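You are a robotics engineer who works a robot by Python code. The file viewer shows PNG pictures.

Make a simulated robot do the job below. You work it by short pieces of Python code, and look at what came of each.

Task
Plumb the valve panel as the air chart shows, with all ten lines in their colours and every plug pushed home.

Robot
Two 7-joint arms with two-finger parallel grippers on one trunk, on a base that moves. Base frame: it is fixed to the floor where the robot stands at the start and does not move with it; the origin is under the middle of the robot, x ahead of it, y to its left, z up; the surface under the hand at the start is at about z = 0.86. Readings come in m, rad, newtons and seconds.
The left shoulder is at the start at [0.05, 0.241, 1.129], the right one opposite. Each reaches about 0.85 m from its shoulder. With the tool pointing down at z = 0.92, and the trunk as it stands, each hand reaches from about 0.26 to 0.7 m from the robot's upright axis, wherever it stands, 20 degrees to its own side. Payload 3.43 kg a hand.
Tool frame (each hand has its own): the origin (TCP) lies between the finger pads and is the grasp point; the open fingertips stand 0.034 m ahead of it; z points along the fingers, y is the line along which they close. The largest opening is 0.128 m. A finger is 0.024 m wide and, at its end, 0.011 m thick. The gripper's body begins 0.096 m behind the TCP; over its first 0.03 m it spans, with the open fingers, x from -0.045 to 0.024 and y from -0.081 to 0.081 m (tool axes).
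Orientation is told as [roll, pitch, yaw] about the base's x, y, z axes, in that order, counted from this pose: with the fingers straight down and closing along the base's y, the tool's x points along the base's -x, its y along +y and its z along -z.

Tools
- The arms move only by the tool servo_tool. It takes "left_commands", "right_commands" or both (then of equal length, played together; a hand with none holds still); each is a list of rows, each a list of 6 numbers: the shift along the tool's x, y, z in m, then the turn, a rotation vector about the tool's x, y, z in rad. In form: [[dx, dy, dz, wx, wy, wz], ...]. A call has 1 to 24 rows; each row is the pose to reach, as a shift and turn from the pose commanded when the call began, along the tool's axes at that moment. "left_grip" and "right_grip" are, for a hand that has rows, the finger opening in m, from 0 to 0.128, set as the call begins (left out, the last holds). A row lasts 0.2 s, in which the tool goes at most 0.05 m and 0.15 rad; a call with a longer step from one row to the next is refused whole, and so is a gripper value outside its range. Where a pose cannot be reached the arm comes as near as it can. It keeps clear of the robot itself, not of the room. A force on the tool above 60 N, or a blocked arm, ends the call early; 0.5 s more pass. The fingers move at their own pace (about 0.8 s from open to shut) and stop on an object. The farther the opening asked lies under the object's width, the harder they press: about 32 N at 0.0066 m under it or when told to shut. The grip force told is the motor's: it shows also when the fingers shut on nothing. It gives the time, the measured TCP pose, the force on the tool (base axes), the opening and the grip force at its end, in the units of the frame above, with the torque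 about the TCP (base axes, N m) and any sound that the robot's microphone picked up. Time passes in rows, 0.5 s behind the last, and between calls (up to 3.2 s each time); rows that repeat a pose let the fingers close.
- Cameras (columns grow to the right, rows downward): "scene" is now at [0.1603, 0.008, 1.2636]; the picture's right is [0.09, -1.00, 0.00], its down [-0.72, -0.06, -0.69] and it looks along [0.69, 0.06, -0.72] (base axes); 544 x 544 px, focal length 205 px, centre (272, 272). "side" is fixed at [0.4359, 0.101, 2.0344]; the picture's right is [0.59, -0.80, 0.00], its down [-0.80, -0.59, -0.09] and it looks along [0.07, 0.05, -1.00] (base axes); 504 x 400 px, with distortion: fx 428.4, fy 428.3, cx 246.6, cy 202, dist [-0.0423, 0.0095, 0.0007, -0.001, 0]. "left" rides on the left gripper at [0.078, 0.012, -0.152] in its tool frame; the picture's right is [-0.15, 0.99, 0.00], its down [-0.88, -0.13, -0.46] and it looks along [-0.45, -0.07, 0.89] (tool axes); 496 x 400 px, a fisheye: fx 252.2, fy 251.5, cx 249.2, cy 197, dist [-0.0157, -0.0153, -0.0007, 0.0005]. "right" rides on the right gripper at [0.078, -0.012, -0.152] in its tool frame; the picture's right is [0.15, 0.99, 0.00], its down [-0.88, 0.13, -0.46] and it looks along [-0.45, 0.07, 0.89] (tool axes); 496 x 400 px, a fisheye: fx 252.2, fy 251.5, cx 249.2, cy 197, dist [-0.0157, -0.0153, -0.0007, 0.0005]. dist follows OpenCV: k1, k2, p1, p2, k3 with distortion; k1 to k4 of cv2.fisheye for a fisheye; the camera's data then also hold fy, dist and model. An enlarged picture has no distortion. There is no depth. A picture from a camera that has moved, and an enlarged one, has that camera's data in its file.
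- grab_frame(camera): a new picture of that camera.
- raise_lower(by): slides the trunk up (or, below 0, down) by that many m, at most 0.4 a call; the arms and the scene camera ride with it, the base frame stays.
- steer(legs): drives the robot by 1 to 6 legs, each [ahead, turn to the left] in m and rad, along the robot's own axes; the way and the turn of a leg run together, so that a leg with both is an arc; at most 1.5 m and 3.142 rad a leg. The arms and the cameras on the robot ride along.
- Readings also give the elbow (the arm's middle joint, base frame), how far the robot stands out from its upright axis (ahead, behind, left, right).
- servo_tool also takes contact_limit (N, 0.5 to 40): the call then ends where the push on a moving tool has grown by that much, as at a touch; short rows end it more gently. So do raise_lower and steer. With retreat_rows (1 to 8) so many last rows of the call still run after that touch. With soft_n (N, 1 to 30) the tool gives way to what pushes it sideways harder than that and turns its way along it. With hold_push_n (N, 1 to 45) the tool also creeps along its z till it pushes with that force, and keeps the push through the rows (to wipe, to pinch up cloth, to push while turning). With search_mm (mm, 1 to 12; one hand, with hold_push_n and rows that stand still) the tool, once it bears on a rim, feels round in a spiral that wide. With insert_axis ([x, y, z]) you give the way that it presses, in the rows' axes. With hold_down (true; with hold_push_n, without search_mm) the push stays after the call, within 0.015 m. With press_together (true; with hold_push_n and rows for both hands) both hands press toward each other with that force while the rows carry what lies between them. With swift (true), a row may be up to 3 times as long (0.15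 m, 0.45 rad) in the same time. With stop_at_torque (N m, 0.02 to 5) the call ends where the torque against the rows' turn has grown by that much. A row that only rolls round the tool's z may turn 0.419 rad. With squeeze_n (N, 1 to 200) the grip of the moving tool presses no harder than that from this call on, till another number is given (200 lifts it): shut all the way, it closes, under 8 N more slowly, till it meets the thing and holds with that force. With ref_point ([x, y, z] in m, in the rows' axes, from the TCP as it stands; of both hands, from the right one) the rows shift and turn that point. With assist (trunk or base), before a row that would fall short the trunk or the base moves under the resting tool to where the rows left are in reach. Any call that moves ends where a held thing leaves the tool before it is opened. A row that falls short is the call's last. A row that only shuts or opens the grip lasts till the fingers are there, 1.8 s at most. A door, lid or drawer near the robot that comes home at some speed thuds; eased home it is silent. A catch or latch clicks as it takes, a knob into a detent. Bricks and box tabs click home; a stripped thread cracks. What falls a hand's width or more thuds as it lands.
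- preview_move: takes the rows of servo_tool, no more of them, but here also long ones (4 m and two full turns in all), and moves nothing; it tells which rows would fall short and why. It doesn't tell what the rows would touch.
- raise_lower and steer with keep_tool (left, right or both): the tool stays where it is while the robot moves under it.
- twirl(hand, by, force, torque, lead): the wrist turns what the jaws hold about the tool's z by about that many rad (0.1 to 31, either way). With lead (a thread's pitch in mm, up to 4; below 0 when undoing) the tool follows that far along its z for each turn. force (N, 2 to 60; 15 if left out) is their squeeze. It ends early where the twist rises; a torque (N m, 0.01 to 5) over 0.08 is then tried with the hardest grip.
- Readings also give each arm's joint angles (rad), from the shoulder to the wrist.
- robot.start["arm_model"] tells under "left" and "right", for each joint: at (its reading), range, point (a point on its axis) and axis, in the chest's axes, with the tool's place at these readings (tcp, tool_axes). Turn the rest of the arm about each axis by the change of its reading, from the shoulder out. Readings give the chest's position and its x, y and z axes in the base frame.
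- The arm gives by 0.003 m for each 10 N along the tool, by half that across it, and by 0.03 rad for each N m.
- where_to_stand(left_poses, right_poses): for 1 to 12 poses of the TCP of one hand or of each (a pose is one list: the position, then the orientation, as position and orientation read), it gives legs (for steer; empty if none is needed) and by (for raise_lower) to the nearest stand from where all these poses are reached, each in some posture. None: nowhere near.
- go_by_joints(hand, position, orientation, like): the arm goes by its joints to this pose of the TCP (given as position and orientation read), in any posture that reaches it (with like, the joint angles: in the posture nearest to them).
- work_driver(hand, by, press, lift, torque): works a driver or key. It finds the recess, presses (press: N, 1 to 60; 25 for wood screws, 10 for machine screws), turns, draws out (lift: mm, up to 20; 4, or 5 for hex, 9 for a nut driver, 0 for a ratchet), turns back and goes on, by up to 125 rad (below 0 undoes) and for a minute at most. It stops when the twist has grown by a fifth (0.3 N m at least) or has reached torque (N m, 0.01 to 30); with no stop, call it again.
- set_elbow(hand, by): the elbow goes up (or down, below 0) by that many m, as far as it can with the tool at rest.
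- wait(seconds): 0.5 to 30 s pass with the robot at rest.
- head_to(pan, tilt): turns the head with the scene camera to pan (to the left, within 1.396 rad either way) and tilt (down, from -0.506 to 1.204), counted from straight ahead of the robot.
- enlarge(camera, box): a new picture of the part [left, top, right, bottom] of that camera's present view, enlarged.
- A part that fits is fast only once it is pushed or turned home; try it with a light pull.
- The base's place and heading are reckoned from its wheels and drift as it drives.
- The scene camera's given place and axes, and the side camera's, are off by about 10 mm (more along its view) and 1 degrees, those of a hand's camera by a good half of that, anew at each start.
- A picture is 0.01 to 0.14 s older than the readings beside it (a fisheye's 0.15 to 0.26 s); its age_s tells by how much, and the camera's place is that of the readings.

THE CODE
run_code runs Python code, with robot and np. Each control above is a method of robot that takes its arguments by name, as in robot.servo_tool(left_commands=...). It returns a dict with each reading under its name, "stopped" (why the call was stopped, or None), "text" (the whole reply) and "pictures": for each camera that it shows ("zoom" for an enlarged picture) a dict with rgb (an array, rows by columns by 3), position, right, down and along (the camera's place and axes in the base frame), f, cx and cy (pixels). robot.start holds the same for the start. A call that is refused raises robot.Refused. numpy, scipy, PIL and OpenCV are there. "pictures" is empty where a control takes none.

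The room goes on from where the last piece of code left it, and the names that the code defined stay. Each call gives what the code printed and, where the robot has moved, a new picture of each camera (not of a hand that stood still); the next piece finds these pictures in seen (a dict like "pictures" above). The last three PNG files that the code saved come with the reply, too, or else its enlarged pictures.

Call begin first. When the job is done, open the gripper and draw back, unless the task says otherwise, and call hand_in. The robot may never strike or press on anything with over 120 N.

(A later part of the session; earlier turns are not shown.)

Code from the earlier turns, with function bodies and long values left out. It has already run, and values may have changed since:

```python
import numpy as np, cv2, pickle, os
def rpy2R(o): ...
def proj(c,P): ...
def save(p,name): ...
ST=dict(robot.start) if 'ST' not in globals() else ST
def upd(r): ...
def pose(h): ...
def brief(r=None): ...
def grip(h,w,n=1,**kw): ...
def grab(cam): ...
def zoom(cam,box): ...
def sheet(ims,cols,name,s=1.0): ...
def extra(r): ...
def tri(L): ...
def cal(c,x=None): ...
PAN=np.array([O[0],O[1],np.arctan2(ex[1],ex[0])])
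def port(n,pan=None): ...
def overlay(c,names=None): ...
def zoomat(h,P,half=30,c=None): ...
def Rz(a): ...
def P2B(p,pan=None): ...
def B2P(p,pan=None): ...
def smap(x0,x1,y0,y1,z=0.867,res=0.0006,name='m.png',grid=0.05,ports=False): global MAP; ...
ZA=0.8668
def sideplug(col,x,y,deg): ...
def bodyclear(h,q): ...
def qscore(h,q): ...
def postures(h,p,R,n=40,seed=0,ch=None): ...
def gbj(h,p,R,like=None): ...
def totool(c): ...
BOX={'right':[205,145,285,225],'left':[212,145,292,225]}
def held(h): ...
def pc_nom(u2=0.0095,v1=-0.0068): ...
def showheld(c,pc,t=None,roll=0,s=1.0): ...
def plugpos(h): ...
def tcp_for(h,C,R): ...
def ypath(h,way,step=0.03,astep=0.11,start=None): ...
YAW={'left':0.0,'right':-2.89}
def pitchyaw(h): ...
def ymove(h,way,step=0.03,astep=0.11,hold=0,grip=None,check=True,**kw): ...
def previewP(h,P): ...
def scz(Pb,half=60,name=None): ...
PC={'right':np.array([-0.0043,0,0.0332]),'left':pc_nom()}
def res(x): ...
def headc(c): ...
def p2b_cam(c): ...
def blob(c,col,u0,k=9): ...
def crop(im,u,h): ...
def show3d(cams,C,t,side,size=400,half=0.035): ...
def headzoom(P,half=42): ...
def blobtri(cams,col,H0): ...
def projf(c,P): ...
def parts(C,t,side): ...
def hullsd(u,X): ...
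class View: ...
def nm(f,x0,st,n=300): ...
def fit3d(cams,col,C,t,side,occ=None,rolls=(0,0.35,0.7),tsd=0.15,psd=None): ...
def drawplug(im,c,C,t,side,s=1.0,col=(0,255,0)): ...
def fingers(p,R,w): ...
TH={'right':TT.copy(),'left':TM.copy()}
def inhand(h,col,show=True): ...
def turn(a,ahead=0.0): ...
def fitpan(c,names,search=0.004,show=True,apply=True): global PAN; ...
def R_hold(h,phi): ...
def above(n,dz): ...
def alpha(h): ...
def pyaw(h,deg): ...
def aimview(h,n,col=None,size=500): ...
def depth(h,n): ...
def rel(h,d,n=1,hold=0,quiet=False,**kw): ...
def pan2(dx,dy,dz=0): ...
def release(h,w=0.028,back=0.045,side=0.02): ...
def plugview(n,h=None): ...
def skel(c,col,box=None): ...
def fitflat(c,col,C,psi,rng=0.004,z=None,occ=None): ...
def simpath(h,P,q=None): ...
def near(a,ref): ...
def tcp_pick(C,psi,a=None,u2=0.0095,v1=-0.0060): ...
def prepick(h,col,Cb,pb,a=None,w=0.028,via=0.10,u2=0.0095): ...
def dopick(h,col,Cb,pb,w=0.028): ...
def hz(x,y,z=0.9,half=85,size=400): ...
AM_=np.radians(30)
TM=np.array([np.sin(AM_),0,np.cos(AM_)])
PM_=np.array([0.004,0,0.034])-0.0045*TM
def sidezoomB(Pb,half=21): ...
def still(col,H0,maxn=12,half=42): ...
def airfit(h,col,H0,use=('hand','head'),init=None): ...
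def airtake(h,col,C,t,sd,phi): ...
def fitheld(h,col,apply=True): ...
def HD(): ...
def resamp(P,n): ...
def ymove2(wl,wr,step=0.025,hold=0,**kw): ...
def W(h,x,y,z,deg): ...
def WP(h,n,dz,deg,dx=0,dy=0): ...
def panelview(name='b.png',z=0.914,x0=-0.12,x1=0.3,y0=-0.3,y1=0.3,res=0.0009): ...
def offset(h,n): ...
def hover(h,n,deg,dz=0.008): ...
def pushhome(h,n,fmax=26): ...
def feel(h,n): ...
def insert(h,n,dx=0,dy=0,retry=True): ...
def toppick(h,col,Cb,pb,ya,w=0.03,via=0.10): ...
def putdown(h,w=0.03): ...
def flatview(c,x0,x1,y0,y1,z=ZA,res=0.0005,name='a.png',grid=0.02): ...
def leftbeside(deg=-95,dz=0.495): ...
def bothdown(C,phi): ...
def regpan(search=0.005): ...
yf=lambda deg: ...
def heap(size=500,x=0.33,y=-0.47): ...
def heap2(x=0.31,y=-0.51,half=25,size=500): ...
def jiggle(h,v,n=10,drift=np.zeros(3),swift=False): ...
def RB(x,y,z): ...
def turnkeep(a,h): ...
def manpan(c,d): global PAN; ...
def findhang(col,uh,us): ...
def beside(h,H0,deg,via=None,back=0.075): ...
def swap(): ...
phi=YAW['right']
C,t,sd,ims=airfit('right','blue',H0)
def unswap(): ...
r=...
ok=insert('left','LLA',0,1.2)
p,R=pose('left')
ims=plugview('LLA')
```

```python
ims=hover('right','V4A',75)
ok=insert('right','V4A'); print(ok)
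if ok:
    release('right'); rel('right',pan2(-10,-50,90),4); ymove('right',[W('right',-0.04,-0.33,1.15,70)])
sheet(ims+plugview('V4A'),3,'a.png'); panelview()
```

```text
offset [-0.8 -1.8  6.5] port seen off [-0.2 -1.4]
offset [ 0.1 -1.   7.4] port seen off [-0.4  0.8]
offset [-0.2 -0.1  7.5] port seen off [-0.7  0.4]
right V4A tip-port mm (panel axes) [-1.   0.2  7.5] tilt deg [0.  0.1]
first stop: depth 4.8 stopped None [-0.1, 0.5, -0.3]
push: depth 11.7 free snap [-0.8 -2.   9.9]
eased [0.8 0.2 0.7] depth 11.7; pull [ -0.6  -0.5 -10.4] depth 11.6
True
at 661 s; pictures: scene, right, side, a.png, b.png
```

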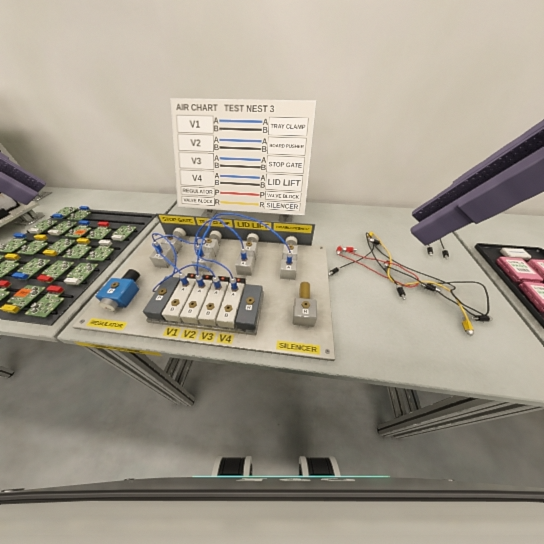

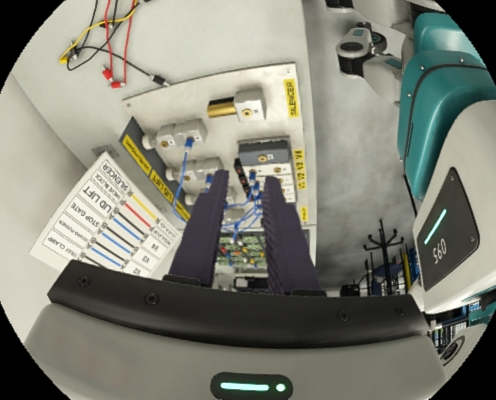

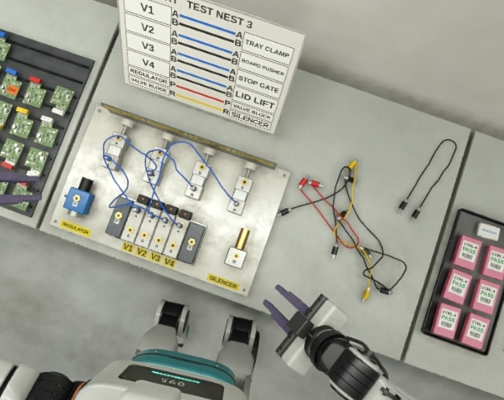

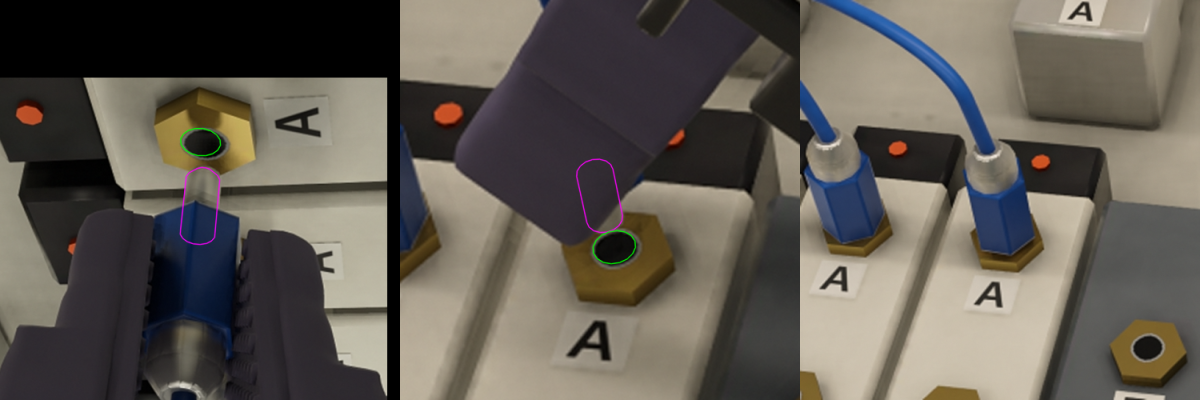

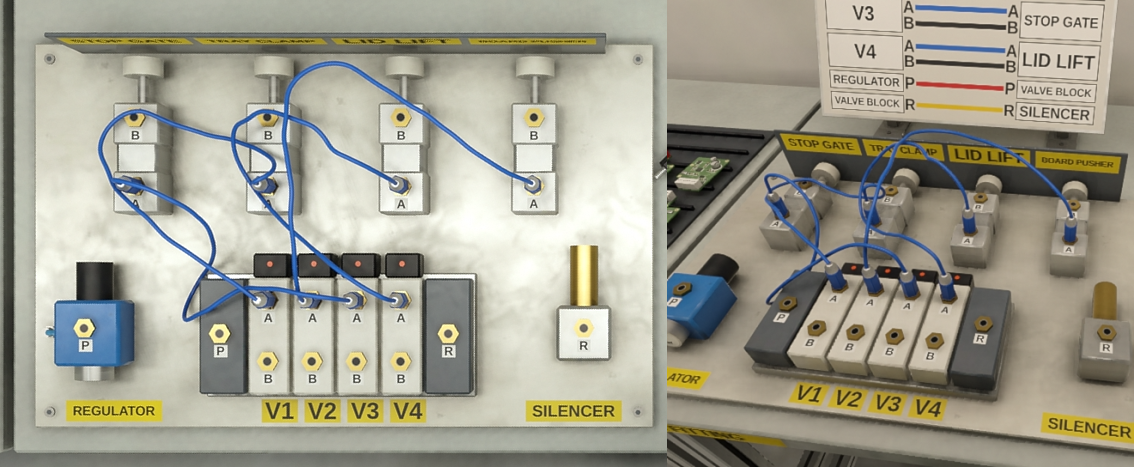

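```python
smap(-0.02,0.40,-0.72,-0.27,name='b.png',res=0.0004)
save(hz(0.18,-0.5,0.87,80,700),'a.png')
```

```text
at 661 s; pictures: b.png, a.png
```

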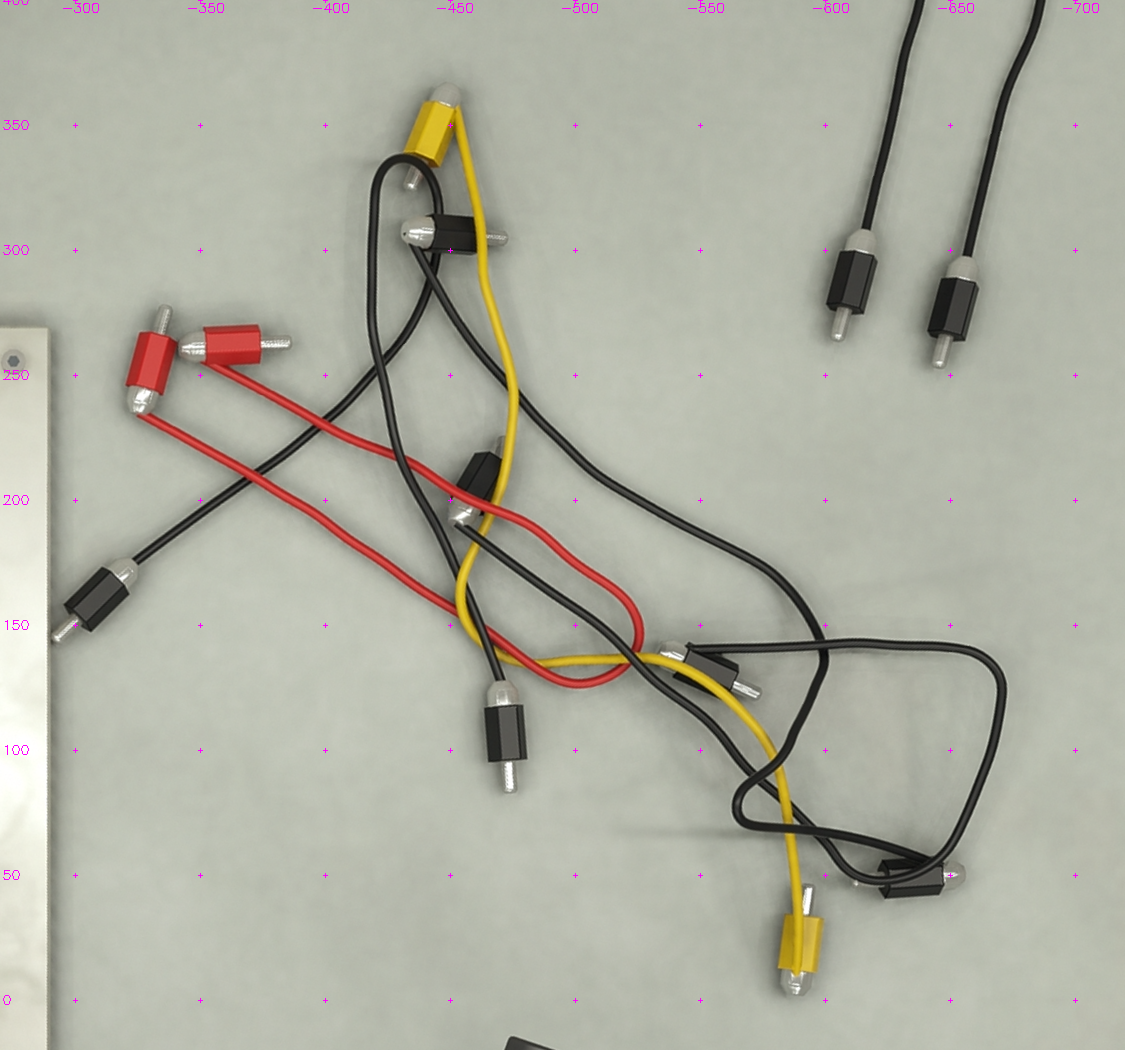

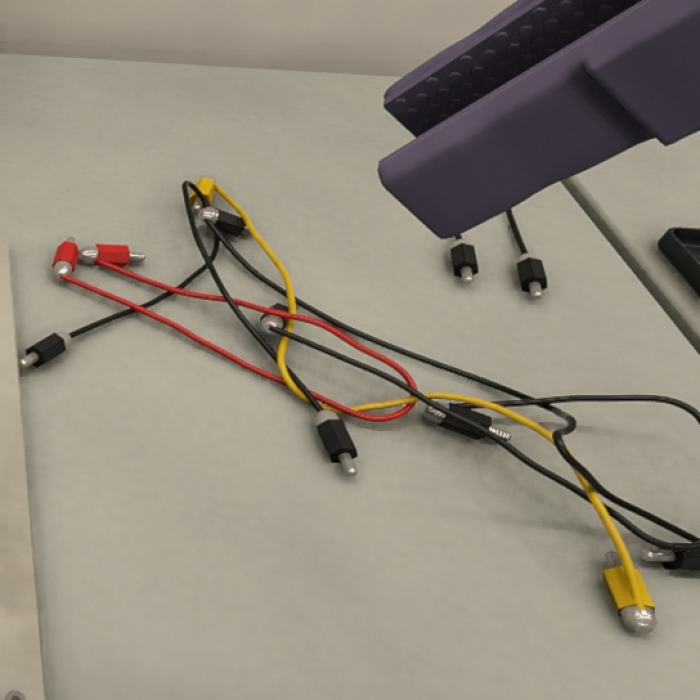

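```python
ymove('left',[(RB(0.42,0.33,1.14),-AM_,HD()-1.2)])
turn(0.30); upd(robot.head_to(pan=-0.3,tilt=0.81)); regpan(0.006)
Cp,psi,im=sideplug('black',0.287,-0.611,165); Cb=P2B(Cp); pb=psi+PAN[2]
lib=r'''
def yf(deg): return np.radians(deg)+PAN[2]-np.pi
def toppc(pit): 
    """tool point that lies at the plug's middle when the lowest finger corner touches the table"""
    R=rpy2R([0,pit,0]); c=np.array([-0.012*np.sign(pit),0,0.034]) if abs(pit)>0.05 else np.array([0,0,0.034])
    sh=np.array([-np.sign(pit)*0.004*-1,0,0.0068]) if abs(pit)>0.05 else np.array([0,0,0.0068])
    return c+R.T@(sh*[-1,1,1])
def toppick(h,col,Cb,pb,ya,w=0.03,via=0.10,pit=0.0):
    PC[h]=toppc(pit)
    r=ymove(h,[(Cb+[0,0,via],pit,ya),(Cb+[0,0,0.03],pit,ya)],grip=w,hold=2)
    if r is None or r['stopped']: return None
    c=zoomat(h,Cb,40); C2,p2,s=fitflat(c,col,Cb,pb,0.003,occ=fingers(c['tp'],c['tR'],w)); print('hand fit',((C2-Cb)*1000).round(1),np.degrees(p2-pb).round(1),'score %.2f'%s)
    ims=show3d([c],C2,np.array([np.cos(p2),np.sin(p2),0]),np.array([-np.sin(p2),np.cos(p2),0]))
    if s<0.5 or np.linalg.norm(C2-Cb)>0.006 or abs(p2-pb)>0.15: print('poor fit, using the map'); C2,p2=Cb,pb
    ymove(h,[(C2+[0,0,0.007],pit,ya+p2-pb)],step=0.01,check=False)
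    r=rel(h,[0,0,-0.011],11,quiet=True,contact_limit=2.5); z=plugpos(h)[2]-ZA; print('touch',bool(r['stopped']),'%.1f mm'%(z*1000))
    if z>0.005: print('too high'); return ims
    rel(h,[0,0,0.0008],1); grip(h,0.0,6); print('width',ST[h+'_gripper_width']); return ims
'''
open('lib21.py','w').write(lib); exec(lib)
print(toppc(0),toppc(-0.4),toppc(0.4))
PC['right']=toppc(-0.35); ya=near(pb+np.pi,-5.8)
way=[(Cb+[0,0,0.1],-0.35,ya),(Cb,-0.35,ya),(P2B([0.22,-0.61,1.0]),0.0,yf(-170)),(P2B([0.18,-0.61,1.12]),0.7,yf(-100)),(P2B([0.23,-0.60,1.24]),1.2,yf(-25)),(P2B([0.27,-0.60,1.44]),1.55,yf(0)),(RB(0.47,-0.15,1.45),1.55,HD()-2.96)]
print(ya,yf(-170)); P=ypath('right',way); print(simpath('right',P)[::6].round(2)); print(previewP('right',P)); save(im,'a.png')
```

```text
base [0.0013, 0.0011, 0.702] in panel [-0.4068 -0.2132  0.    ] 24.1 None
panel shift [ 0.8 -1.  -2.7] resid mm [0.1 0.  0.1 0.  0.  0.1 0.1 0.1 0.1 0.1 0.3]
plug [ 0.2869 -0.6103  0.8668] 165.5 score 1.27
[0.     0.     0.0272] [0.0057 0.     0.0293] [-0.0057  0.      0.0293]
-6.258286359656848 -5.829834597927127
[[ 2.22  1.21 -1.47  2.14  2.15 -1.5   0.08  0.    0.  ]
 [ 2.17  1.52 -1.58  2.12  1.81 -1.61  0.25  0.    0.  ]
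 [ 2.06  1.59 -1.69  1.84  1.49 -1.56  0.43  0.    0.  ]
 [ 1.9   1.44 -1.82  1.36  1.4  -1.36  0.6   0.    0.  ]
 [ 1.9   1.43 -1.82  1.26  1.54 -1.49  0.3   0.    0.  ]
 [ 2.05  1.18 -1.84  0.94  1.56 -1.98 -0.31  0.    0.  ]
 [ 2.4   0.92 -2.54  1.01  1.75 -1.98 -0.8   0.    0.  ]
 [ 2.58  0.95 -2.54  1.44  1.42 -1.98 -1.1   0.02  0.03]
 [ 2.89  1.2  -2.54  1.92  1.   -1.95 -1.54  0.    0.  ]
 [ 2.94  1.65 -2.14  2.1   0.73 -1.67 -2.28  0.    0.  ]
 [ 2.94  1.53 -1.9   1.7   1.04 -1.18 -2.74  0.    0.  ]
 [ 2.93  1.43 -1.88  1.99  1.15 -1.27 -2.46  0.    0.  ]
 [ 2.9   1.17 -1.84  2.12  1.23 -1.21 -2.12  0.    0.  ]]
None
at 665 s; pictures: scene, right, left, side, a.png
```

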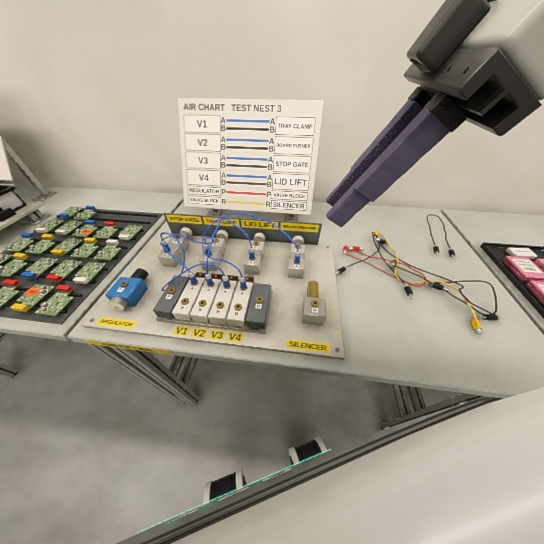

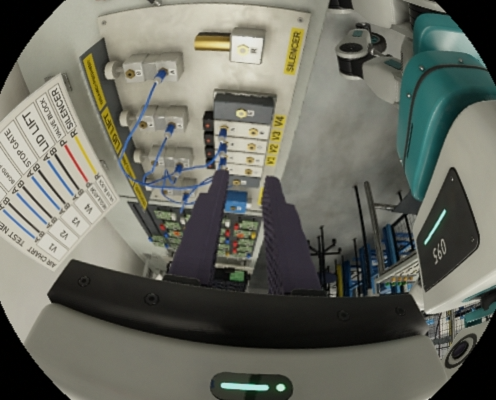

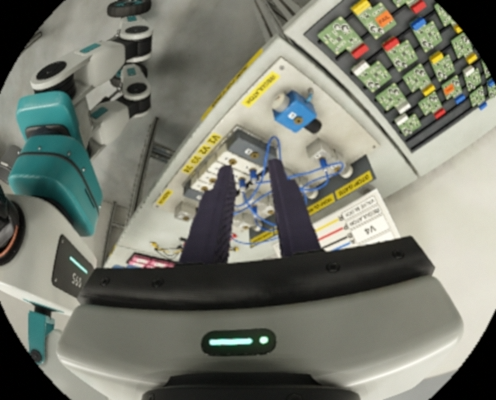

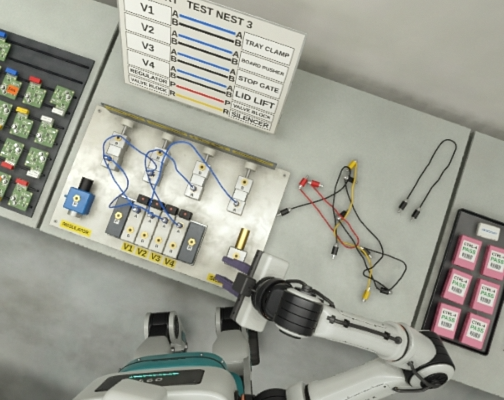

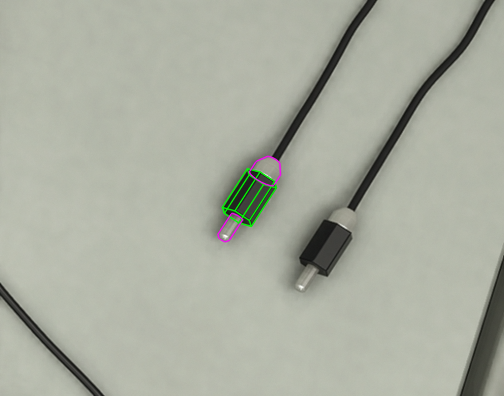

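```python
ims=toppick('right','black',Cb,pb,ya,pit=-0.35)
assert 0.012<ST['right_gripper_width']<0.017
r=ymove('right',way[2:6],step=0.018); assert r is not None and not r['stopped']
ims.append(hz(0.25,-0.55,0.95,70,400))
ymove('right',[(P2B([0.25,-0.58,1.47]),1.55,yf(5))],step=0.01); upd(robot.wait(seconds=2))
ims.append(hz(0.25,-0.55,0.95,70,400)); sheet(ims,3,'a.png'); brief()
```

```text
hand fit [-2.   0.2  0. ] -0.9 score 1.10
touch True -0.5 mm
width 0.0145
PREVIEW right hand would fall short: row 11, 12, 21, 22, 23, 24 (row 11: joint 3, 6 at its end (1 is at the shoulder); short by 0.011 m and 0.105 rad; another posture of the arm reaches the last pose; with assist the robot looks for a place from which the rows are in reach)
Traceback (most recent call last):
  File "code92", line 3, in <module>
    r=ymove('right',way[2:6],step=0.018); assert r is not None and not r['stopped']
                                                 ^^^^^^^^^^^^^^^^^^^^^^^^^^^^^^^^^^
AssertionError
at 675 s; pictures: scene, right, side, 994_zoom.png
```

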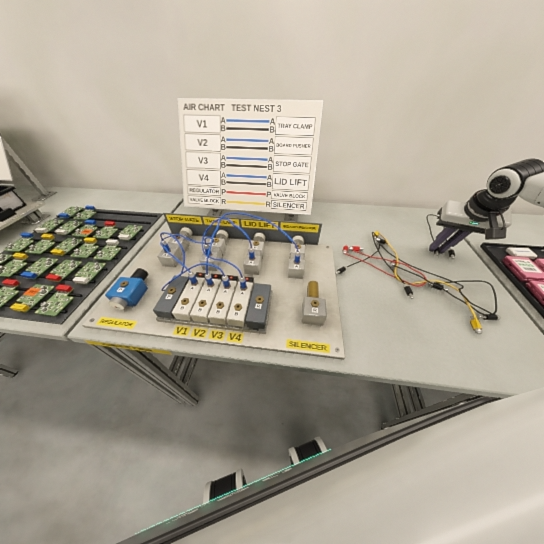

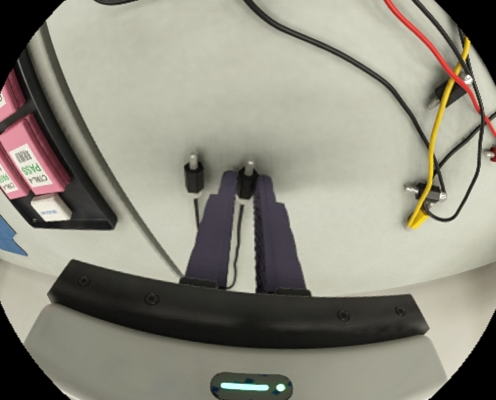

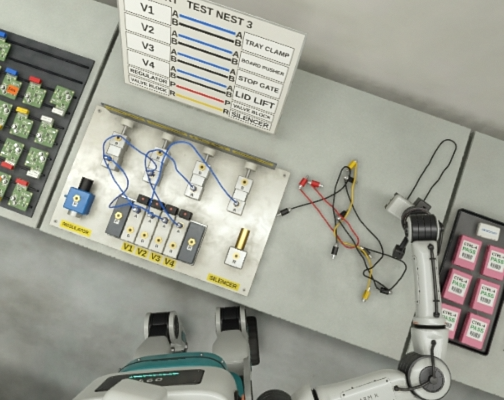

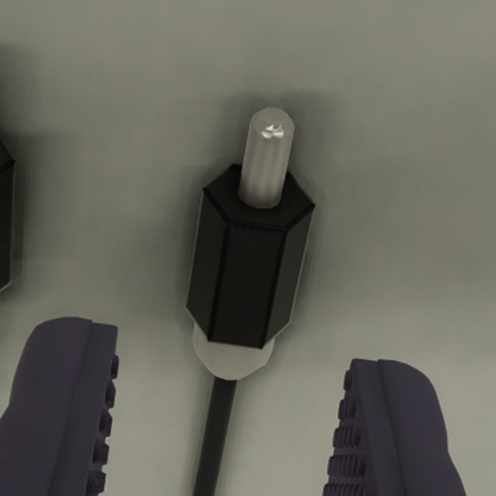

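```python
way=[(P2B([0.22,-0.60,0.98]),0.0,yf(-170)),(P2B([0.20,-0.58,1.03]),0.2,yf(-75)),(P2B([0.22,-0.58,1.15]),0.95,yf(-30)),(P2B([0.25,-0.58,1.3]),1.4,yf(-20)),(P2B([0.26,-0.58,1.46]),1.7,yf(-18))]
r=ymove('right',way,step=0.018); assert r is not None and not r['stopped']
upd(robot.wait(seconds=2))
save(hz(0.25,-0.55,0.95,70,400),'a.png'); brief()
```

```text
t=688.9 stop=None
 l p=[0.097  0.5353 1.1635] o=[ 0.001 -0.524 -0.493] F=[0.2, -0.6, -0.4] w=0.0284 g=0.0 q=[ 2.36  1.3  -1.83  1.64  2.2  -1.67 -0.7 ]
 r p=[ 0.7172 -0.1675  1.4486] o=[-3.135  1.44  -0.023] F=[-0.7, 0.1, 0.2] w=0.0145 g=31.9 q=[ 2.09  1.43 -1.16  1.88  0.5  -1.37 -2.39]
at 689 s; pictures: scene, right, side, a.png
```

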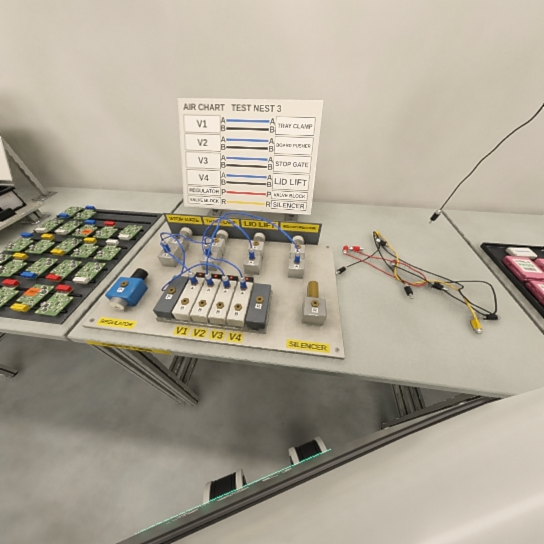

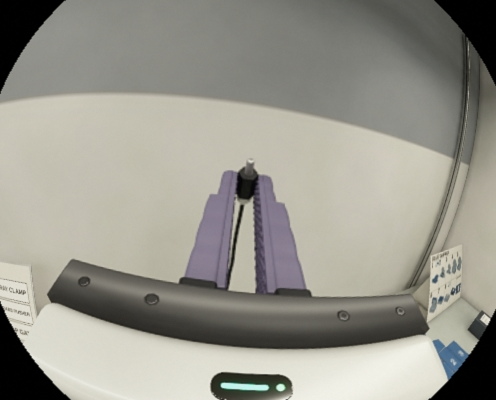

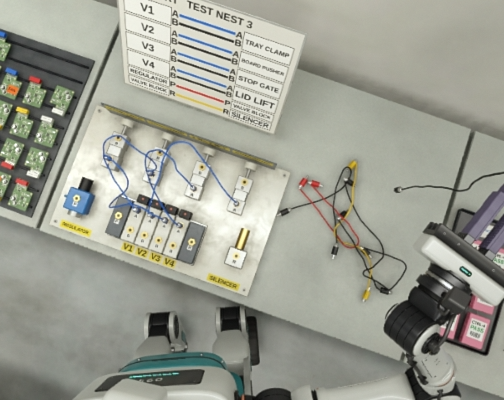

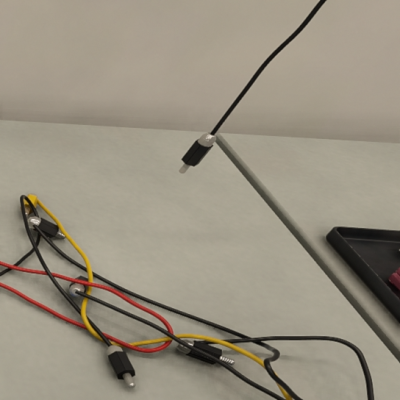

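```python
lib=r'''
def meet(heading=-12,xy=(-0.02,-0.37),z=1.455,pit=1.6):
    ymove('right',[(P2B([xy[0]+0.08,xy[1]-0.06,z]),pit,yf(5))],step=0.02)
    a=np.radians(heading)+PAN[2]-HD()
    if abs(a)>0.05: turnkeep(a,'right')
    upd(robot.head_to(pan=0.1,tilt=0.81)); regpan(0.008)
    ymove('right',[(P2B([xy[0],xy[1],z]),pit,HD()-2.9)],step=0.008); upd(robot.wait(seconds=5))
    return plugpos('right')-[0,0,0.495]
def turnkeep(a,h):
    r=upd(robot.steer(legs=[[0.0,float(a)]],keep_tool=h)); extra(r)
    o='left' if h=='right' else 'right'; YAW[o]+=a
    print('heading',np.degrees(HD()-PAN[2]).round(1),r['stopped']); return r
'''
open('lib22.py','w').write(lib); exec(lib)
H0=meet()
phi=beside('left',H0,-75,[P2B([0.0,-0.05,1.14]),H0+pan2(0,100,110)],back=0.085); still('black',H0)
C,t,sd,ims=airfit('left','black',H0); sheet(ims,2,'a.png'); brief()
```

```text
heading -12.1 None
panel shift [-1.8  1.8  5.7] resid mm [0.  0.  0.  0.  0.  0.  0.  0.  0.  0.1]
still after 3 [0. 0.]
hang [ 0.4439 -0.0335  0.9657] [ 0.0085 -0.3705  0.9657] tilt [2.5 1.5] score 0.78 blob err [array([-5.6, -4.8]), array([ 1.1, -5.2])]
t=716.2 stop=None
 l p=[0.3826 0.0499 1.0005] o=[ 0.004 -0.526 -1.243] F=[0.2, 1.1, 0.4] w=0.0605 g=0.1 q=[ 2.1   0.66 -1.97  2.14  1.86 -0.78  0.06]
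 r p=[ 0.389  -0.0514  1.4485] o=[3.074 1.543 0.238] F=[0.3, 0.2, -0.9] w=0.0145 g=32.1 q=[ 2.3   0.6  -1.02  2.15  1.02 -1.67 -1.87]
at 716 s; pictures: scene, right, left, side, a.png
```

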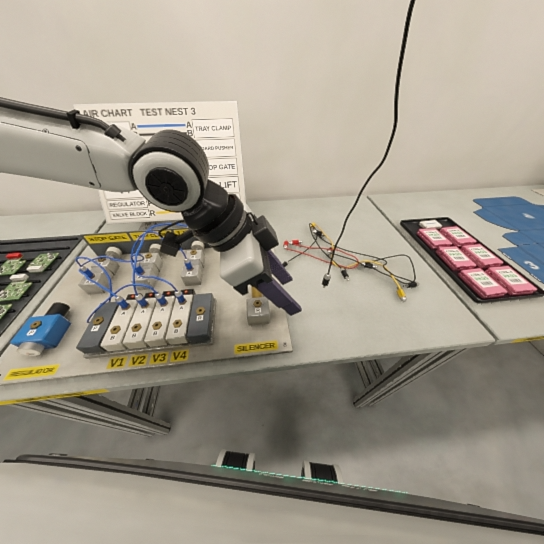

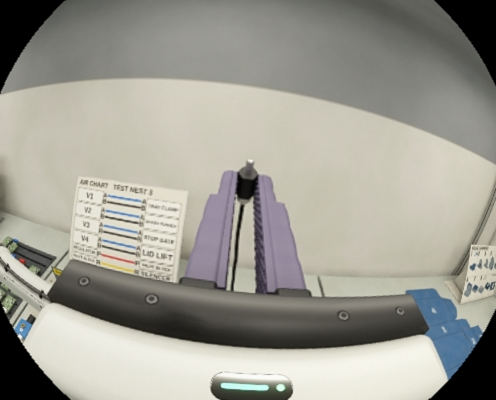

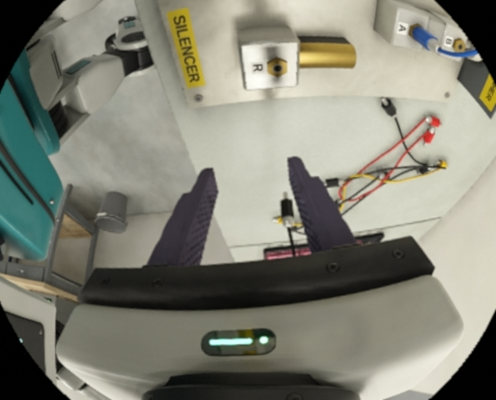

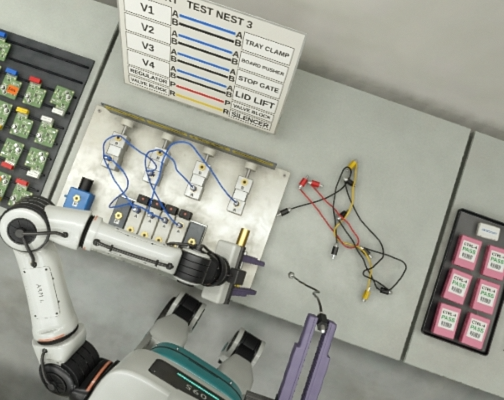

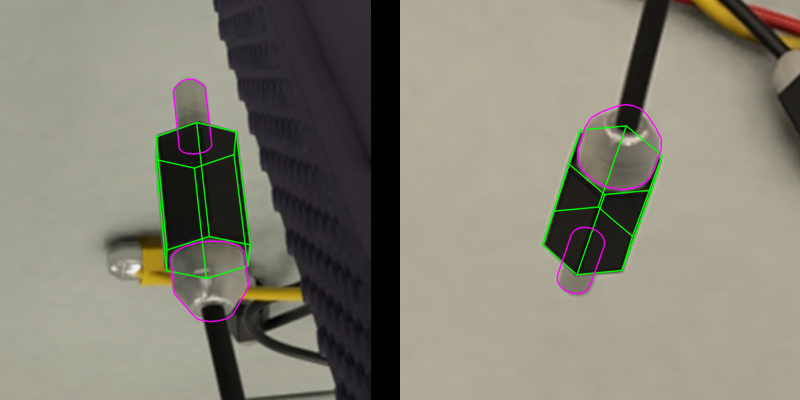

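```python
lib=r'''
_airtake=airtake if '_airtake' not in globals() else _airtake
def airtake(h,col,C,t,sd,phi):
    d=np.array([np.cos(phi),np.sin(phi),0]); PC[h]=PM_.copy(); TH[h]=TM.copy()
    back=max(0.05,(C-plugpos(h))@d-0.005); ymove(h,[(C-back*d,-AM_,phi)],step=0.015,check=False)
    ims=_airtake(h,col,C,t,sd,phi)
    if h=='left': PC[h]=PC[h]+0.0004*np.array([np.cos(AM_),0,-np.sin(AM_)])
    return ims
def holding(h): return 0.011<ST[h+'_gripper_width']<0.0165
def swap():
    hd=HD()
    return ymove2([(RB(0.46,0.03,1.08),-AM_,YAW['left']),(RB(0.50,0.15,1.22),0.3,hd-2.3),(RB(0.52,0.14,1.36),1.1,hd-3.3),(RB(0.47,-0.04,1.46),1.75,hd-3.8)],
         [(RB(0.48,-0.22,1.38),1.4,hd-2.96),(RB(0.50,-0.24,1.22),0.7,hd-3.4),(RB(0.49,-0.20,1.08),0.0,hd-4.2),(RB(0.45,-0.07,0.995),-0.55,hd-4.9)],step=0.02,hold=1)
def unswap():
    hd=HD()
    return ymove2([(RB(0.52,0.10,1.37),1.3,hd-3.5),(RB(0.52,0.15,1.25),0.5,hd-2.6),(RB(0.50,0.13,1.13),-AM_,hd-1.4)],
         [(RB(0.47,-0.07,1.03),-AM_,YAW['right']),(RB(0.49,-0.15,1.08),-AM_,hd-4.8),(RB(0.50,-0.17,1.12),-AM_,hd-4.8)],step=0.02,hold=1)
def letgo_right(col):
    Hx=plugpos('right'); grip('right',0.06,5)
    phi=YAW['right']; d=np.array([np.cos(phi),np.sin(phi),0]); PC['right']=PM_.copy(); TH['right']=TM.copy()
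    H0=Hx+0.03*d-[0,0,0.025]
    ymove('right',[(H0-0.08*d+[0,0,0.015],-AM_,phi)]); upd(robot.wait(seconds=5)); still(col,H0)
    return airfit('right',col,H0)+(phi,)
'''
open('lib23.py','w').write(lib); exec(lib)
ims=airtake('left','black',C,t,sd,phi); assert holding('left')
r=swap(); assert r is not None and not r['stopped']
C,t,sd,im2,phi=letgo_right('black'); sheet(ims+im2,4,'a.png')
```

```text
between fingers: off [ 2.6 -1.5 -0.9] moved [-2.5 -0.3 -0.1] score 0.71
width 0.0127
held: along -0.7 mm, across -0.3 mm, score 0.75
still after 3 [0.  0.1]
hang [0.4589 0.0173 0.9429] [ 0.0371 -0.3259  0.9429] tilt [-5.8  4.2] score 0.53 blob err [array([-17.8,  15.7]), array([ 4.4, 17.4])]
at 743 s; pictures: scene, right, left, side, a.png
```

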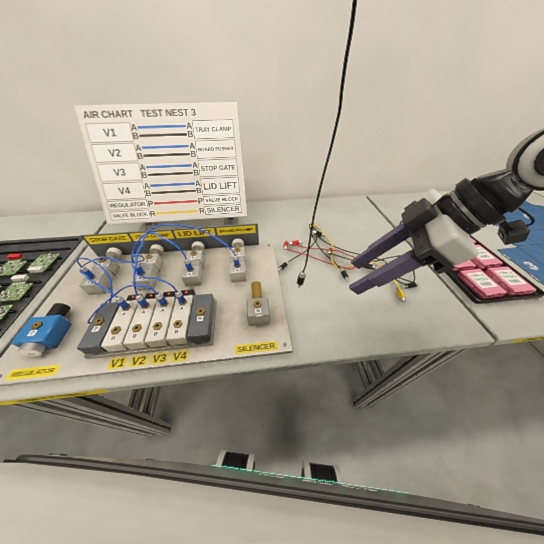

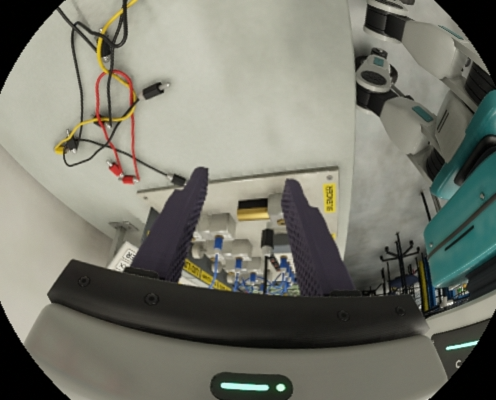

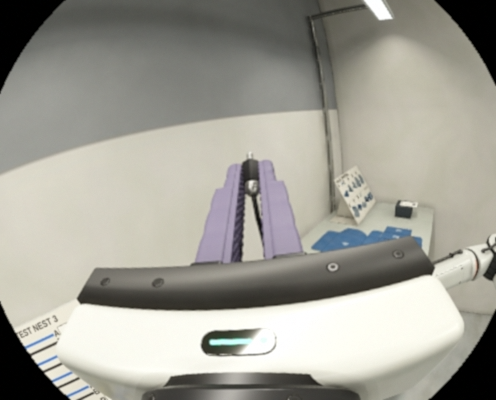

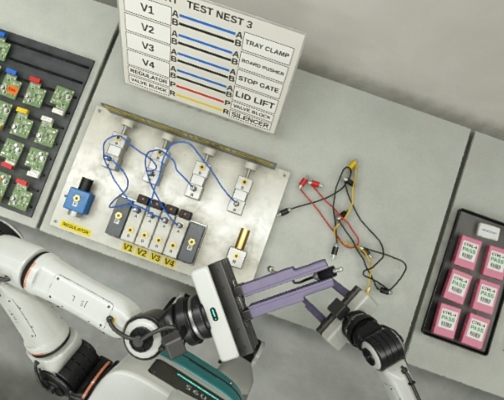

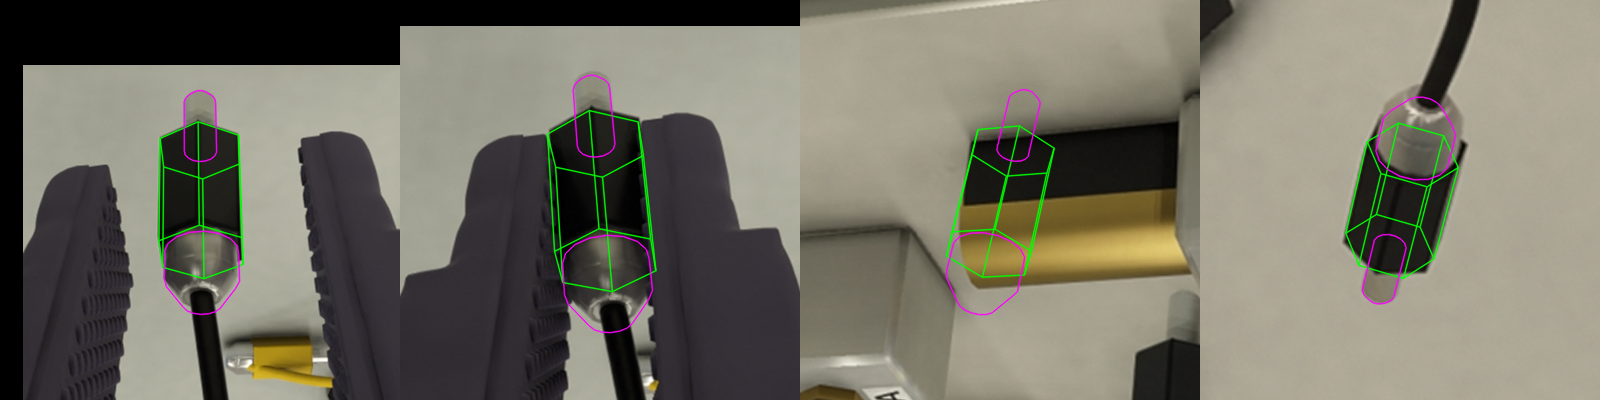

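```python
def hang2(h,uh,uc):
    X=tri([(headc(grab('scene')),uh),(cal(grab(h)),uc)]); return X
def airfit2(h,col,H):
    cams=[zoomat(h,H,42),headzoom(H,30)]; p,R=pose(h)
    C,t,sd,sc=fit3d(cams,col,H,[0,0,-1],np.array([1.,0,0]),occ=fingers(p,R,ST[h+'_gripper_width']),tsd=0.06)
    print('hang',B2P(C),'tilt',np.degrees(t[:2]).round(1),'score %.2f'%sc,((C-H)*1000).round(1)); return C,t,sd,show3d(cams,C,t,sd)
H=hang2('right',(302,278),(267,239)); print(B2P(H))
C,t,sd,ims=airfit2('right','black',H); sheet(ims,2,'a.png')
```

```text
[ 0.0075 -0.3183  0.9818]
hang [ 0.0059 -0.3159  0.9817] tilt [-1.7  2.7] score 0.83 [-2.2  1.9 -0.1]
at 743 s; pictures: a.png
```

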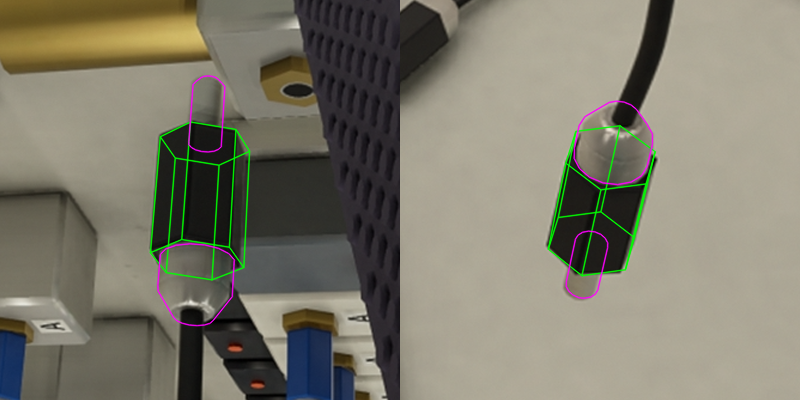

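```python
lib=r'''
def cmask(im,col):
    im=cv2.GaussianBlur(im,(0,0),0.8).astype(float); r,g,b=im[...,0],im[...,1],im[...,2]; s=r+g+b+30
    if col=='blue': m=((b-r)/s-0.04)/0.16
    elif col=='red': m=((r-g)/s-0.06)/0.2
    elif col=='yellow': m=((r-b)/s-0.10)/0.14
    else: m=(105-im.max(2))/50
    return np.clip(m,0,1)
def hang2(h,uh,uc): return tri([(headc(grab('scene')),uh),(cal(grab(h)),uc)])
def airfit2(h,col,H):
    cams=[zoomat(h,H,42),headzoom(H,30)]; p,R=pose(h)
    C,t,sd,sc=fit3d(cams,col,H,[0,0,-1],np.array([1.,0,0]),occ=fingers(p,R,ST[h+'_gripper_width']),tsd=0.06)
    print('hang',B2P(C),'tilt',np.degrees(t[:2]).round(1),'score %.2f'%sc,((C-H)*1000).round(1)); return C,t,sd,show3d(cams,C,t,sd)
def seatview(h,size=400):
    hc=cal(zoom(h,BOX[h])); p,R=hc['tp'],hc['tR']; C=p+R@PC[h]; t=R@TH[h]; c=headzoom(C+0.01*t,30)
    s=size/2/(0.025*c['f']/np.linalg.norm(C-c['position'])); im=cv2.resize(c['rgb'],None,fx=s,fy=s,interpolation=cv2.INTER_CUBIC)
    f=lambda X:np.round(((proj(c,X)+0.5)*s-0.5)*16).astype(np.int32)
    cv2.polylines(im,[cv2.convexHull(f(parts(C,t,R[:,1])[2]))],True,(255,0,255),1,cv2.LINE_AA,4)
    w=ST[h+'_gripper_width']/2+0.0012; sg=np.sign((c['position']-p)@R[:,1])
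    for y in (w+0.0095,):
        cv2.polylines(im,[f(p+np.array([[-0.012,sg*y,0.01],[-0.012,sg*y,0.034],[0.012,sg*y,0.034],[0.012,sg*y,0.01]])@R.T)],False,(0,255,0),1,cv2.LINE_AA,4)
    return crop(im,proj(c,C+0.012*t)[0]*s,size//2)
'''
open('lib24.py','w').write(lib); exec(lib)
ims=airtake('right','black',C,t,sd,phi); assert holding('right')
r=unswap(); assert r is not None and not r['stopped']
sheet(ims+[seatview('left'),seatview('right')],4,'a.png'); print(PC)
```

```text
between fingers: off [-1.3 -0.   0.5] moved [1.2 0.  0.1] score 0.83
width 0.0141
held: along -0.9 mm, across -0.3 mm, score 0.87
{'right': array([0.0013, 0.    , 0.0294]), 'left': array([0.0018, 0.    , 0.0293])}
at 757 s; pictures: scene, right, left, side, a.png
```

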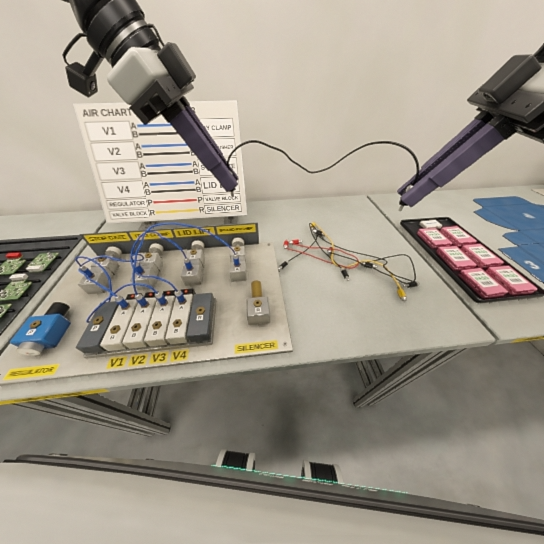

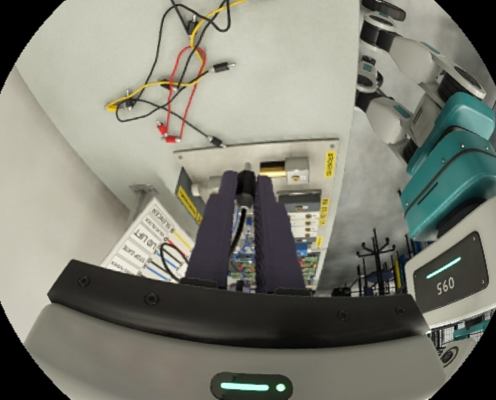

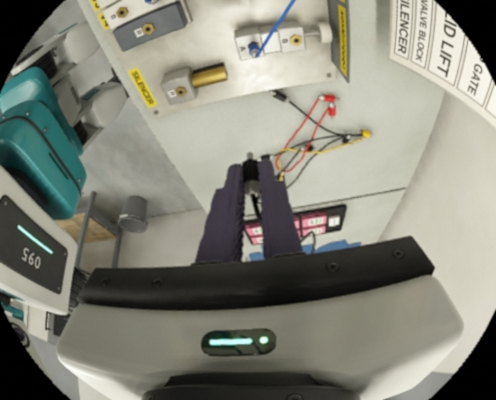

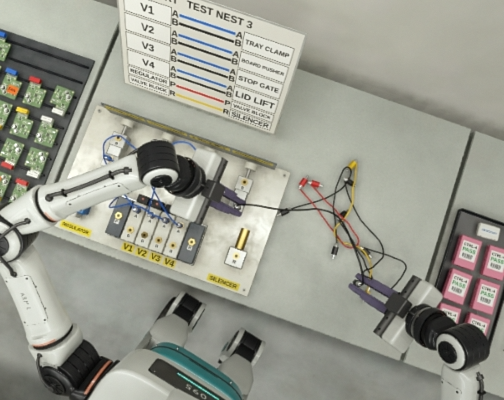

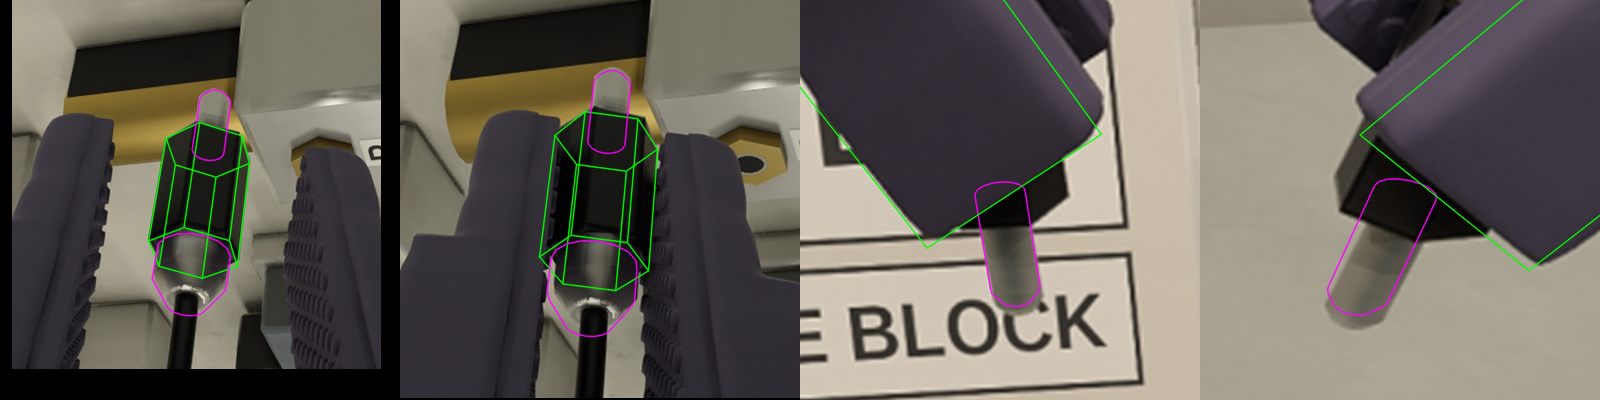

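```python
for h in PC: PC[h]=PC[h]+0.0008*TH[h]
turn(0.62); upd(robot.head_to(pan=-0.1,tilt=0.81)); regpan(0.008)
r=ymove2([WP('left','TCB',0.14,-55,25,0)],[W('right',0.03,-0.22,1.12,65)],step=0.02,hold=1); brief()
a=zoomat('left',port('TCB')+[0,0,0.04],70); b=headzoom(port('TCB')+[0,0,0.04],42)
sheet([overlay(a,['TCB']),overlay(b,['TCB'])],2,'a.png')
```

```text
base [0.0014, 0.0002, 0.693] in panel [-0.4068 -0.214   0.    ] 23.4 None
panel shift [ 1.6 -1.3 -4.6] resid mm [0.1 0.1 0.1 0.1 0.  0.  0.  0.2 0.1 0.1 1.3]
PREVIEW left hand would fall short: row 11, 12 (row 11: the arm is stretched; short by 0.018 m and 0.0 rad; no clear posture reaches the last pose from here; it does with the base 0.1 m ahead and 0.0 to the left; it does with the tool turned by [0.349, -0.279, 0.262] rad about the base axes; with assist the robot looks for a place from which the rows are in reach)
t=760.1 stop=None
 l p=[0.2972 0.4269 1.1575] o=[-0.001 -0.526 -0.713] F=[0.0, -0.4, -0.8] w=0.0127 g=32.1 q=[ 2.25  0.72 -1.92  1.47  2.39 -1.34 -0.72]
 r p=[0.5041 0.1743 1.1468] o=[ 0.002 -0.529  2.174] F=[0.7, -0.1, -0.1] w=0.0141 g=31.9 q=[ 2.04  0.84 -1.64  1.44  2.24 -1.52 -0.8 ]
at 760 s; pictures: scene, right, left, side, a.png
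```

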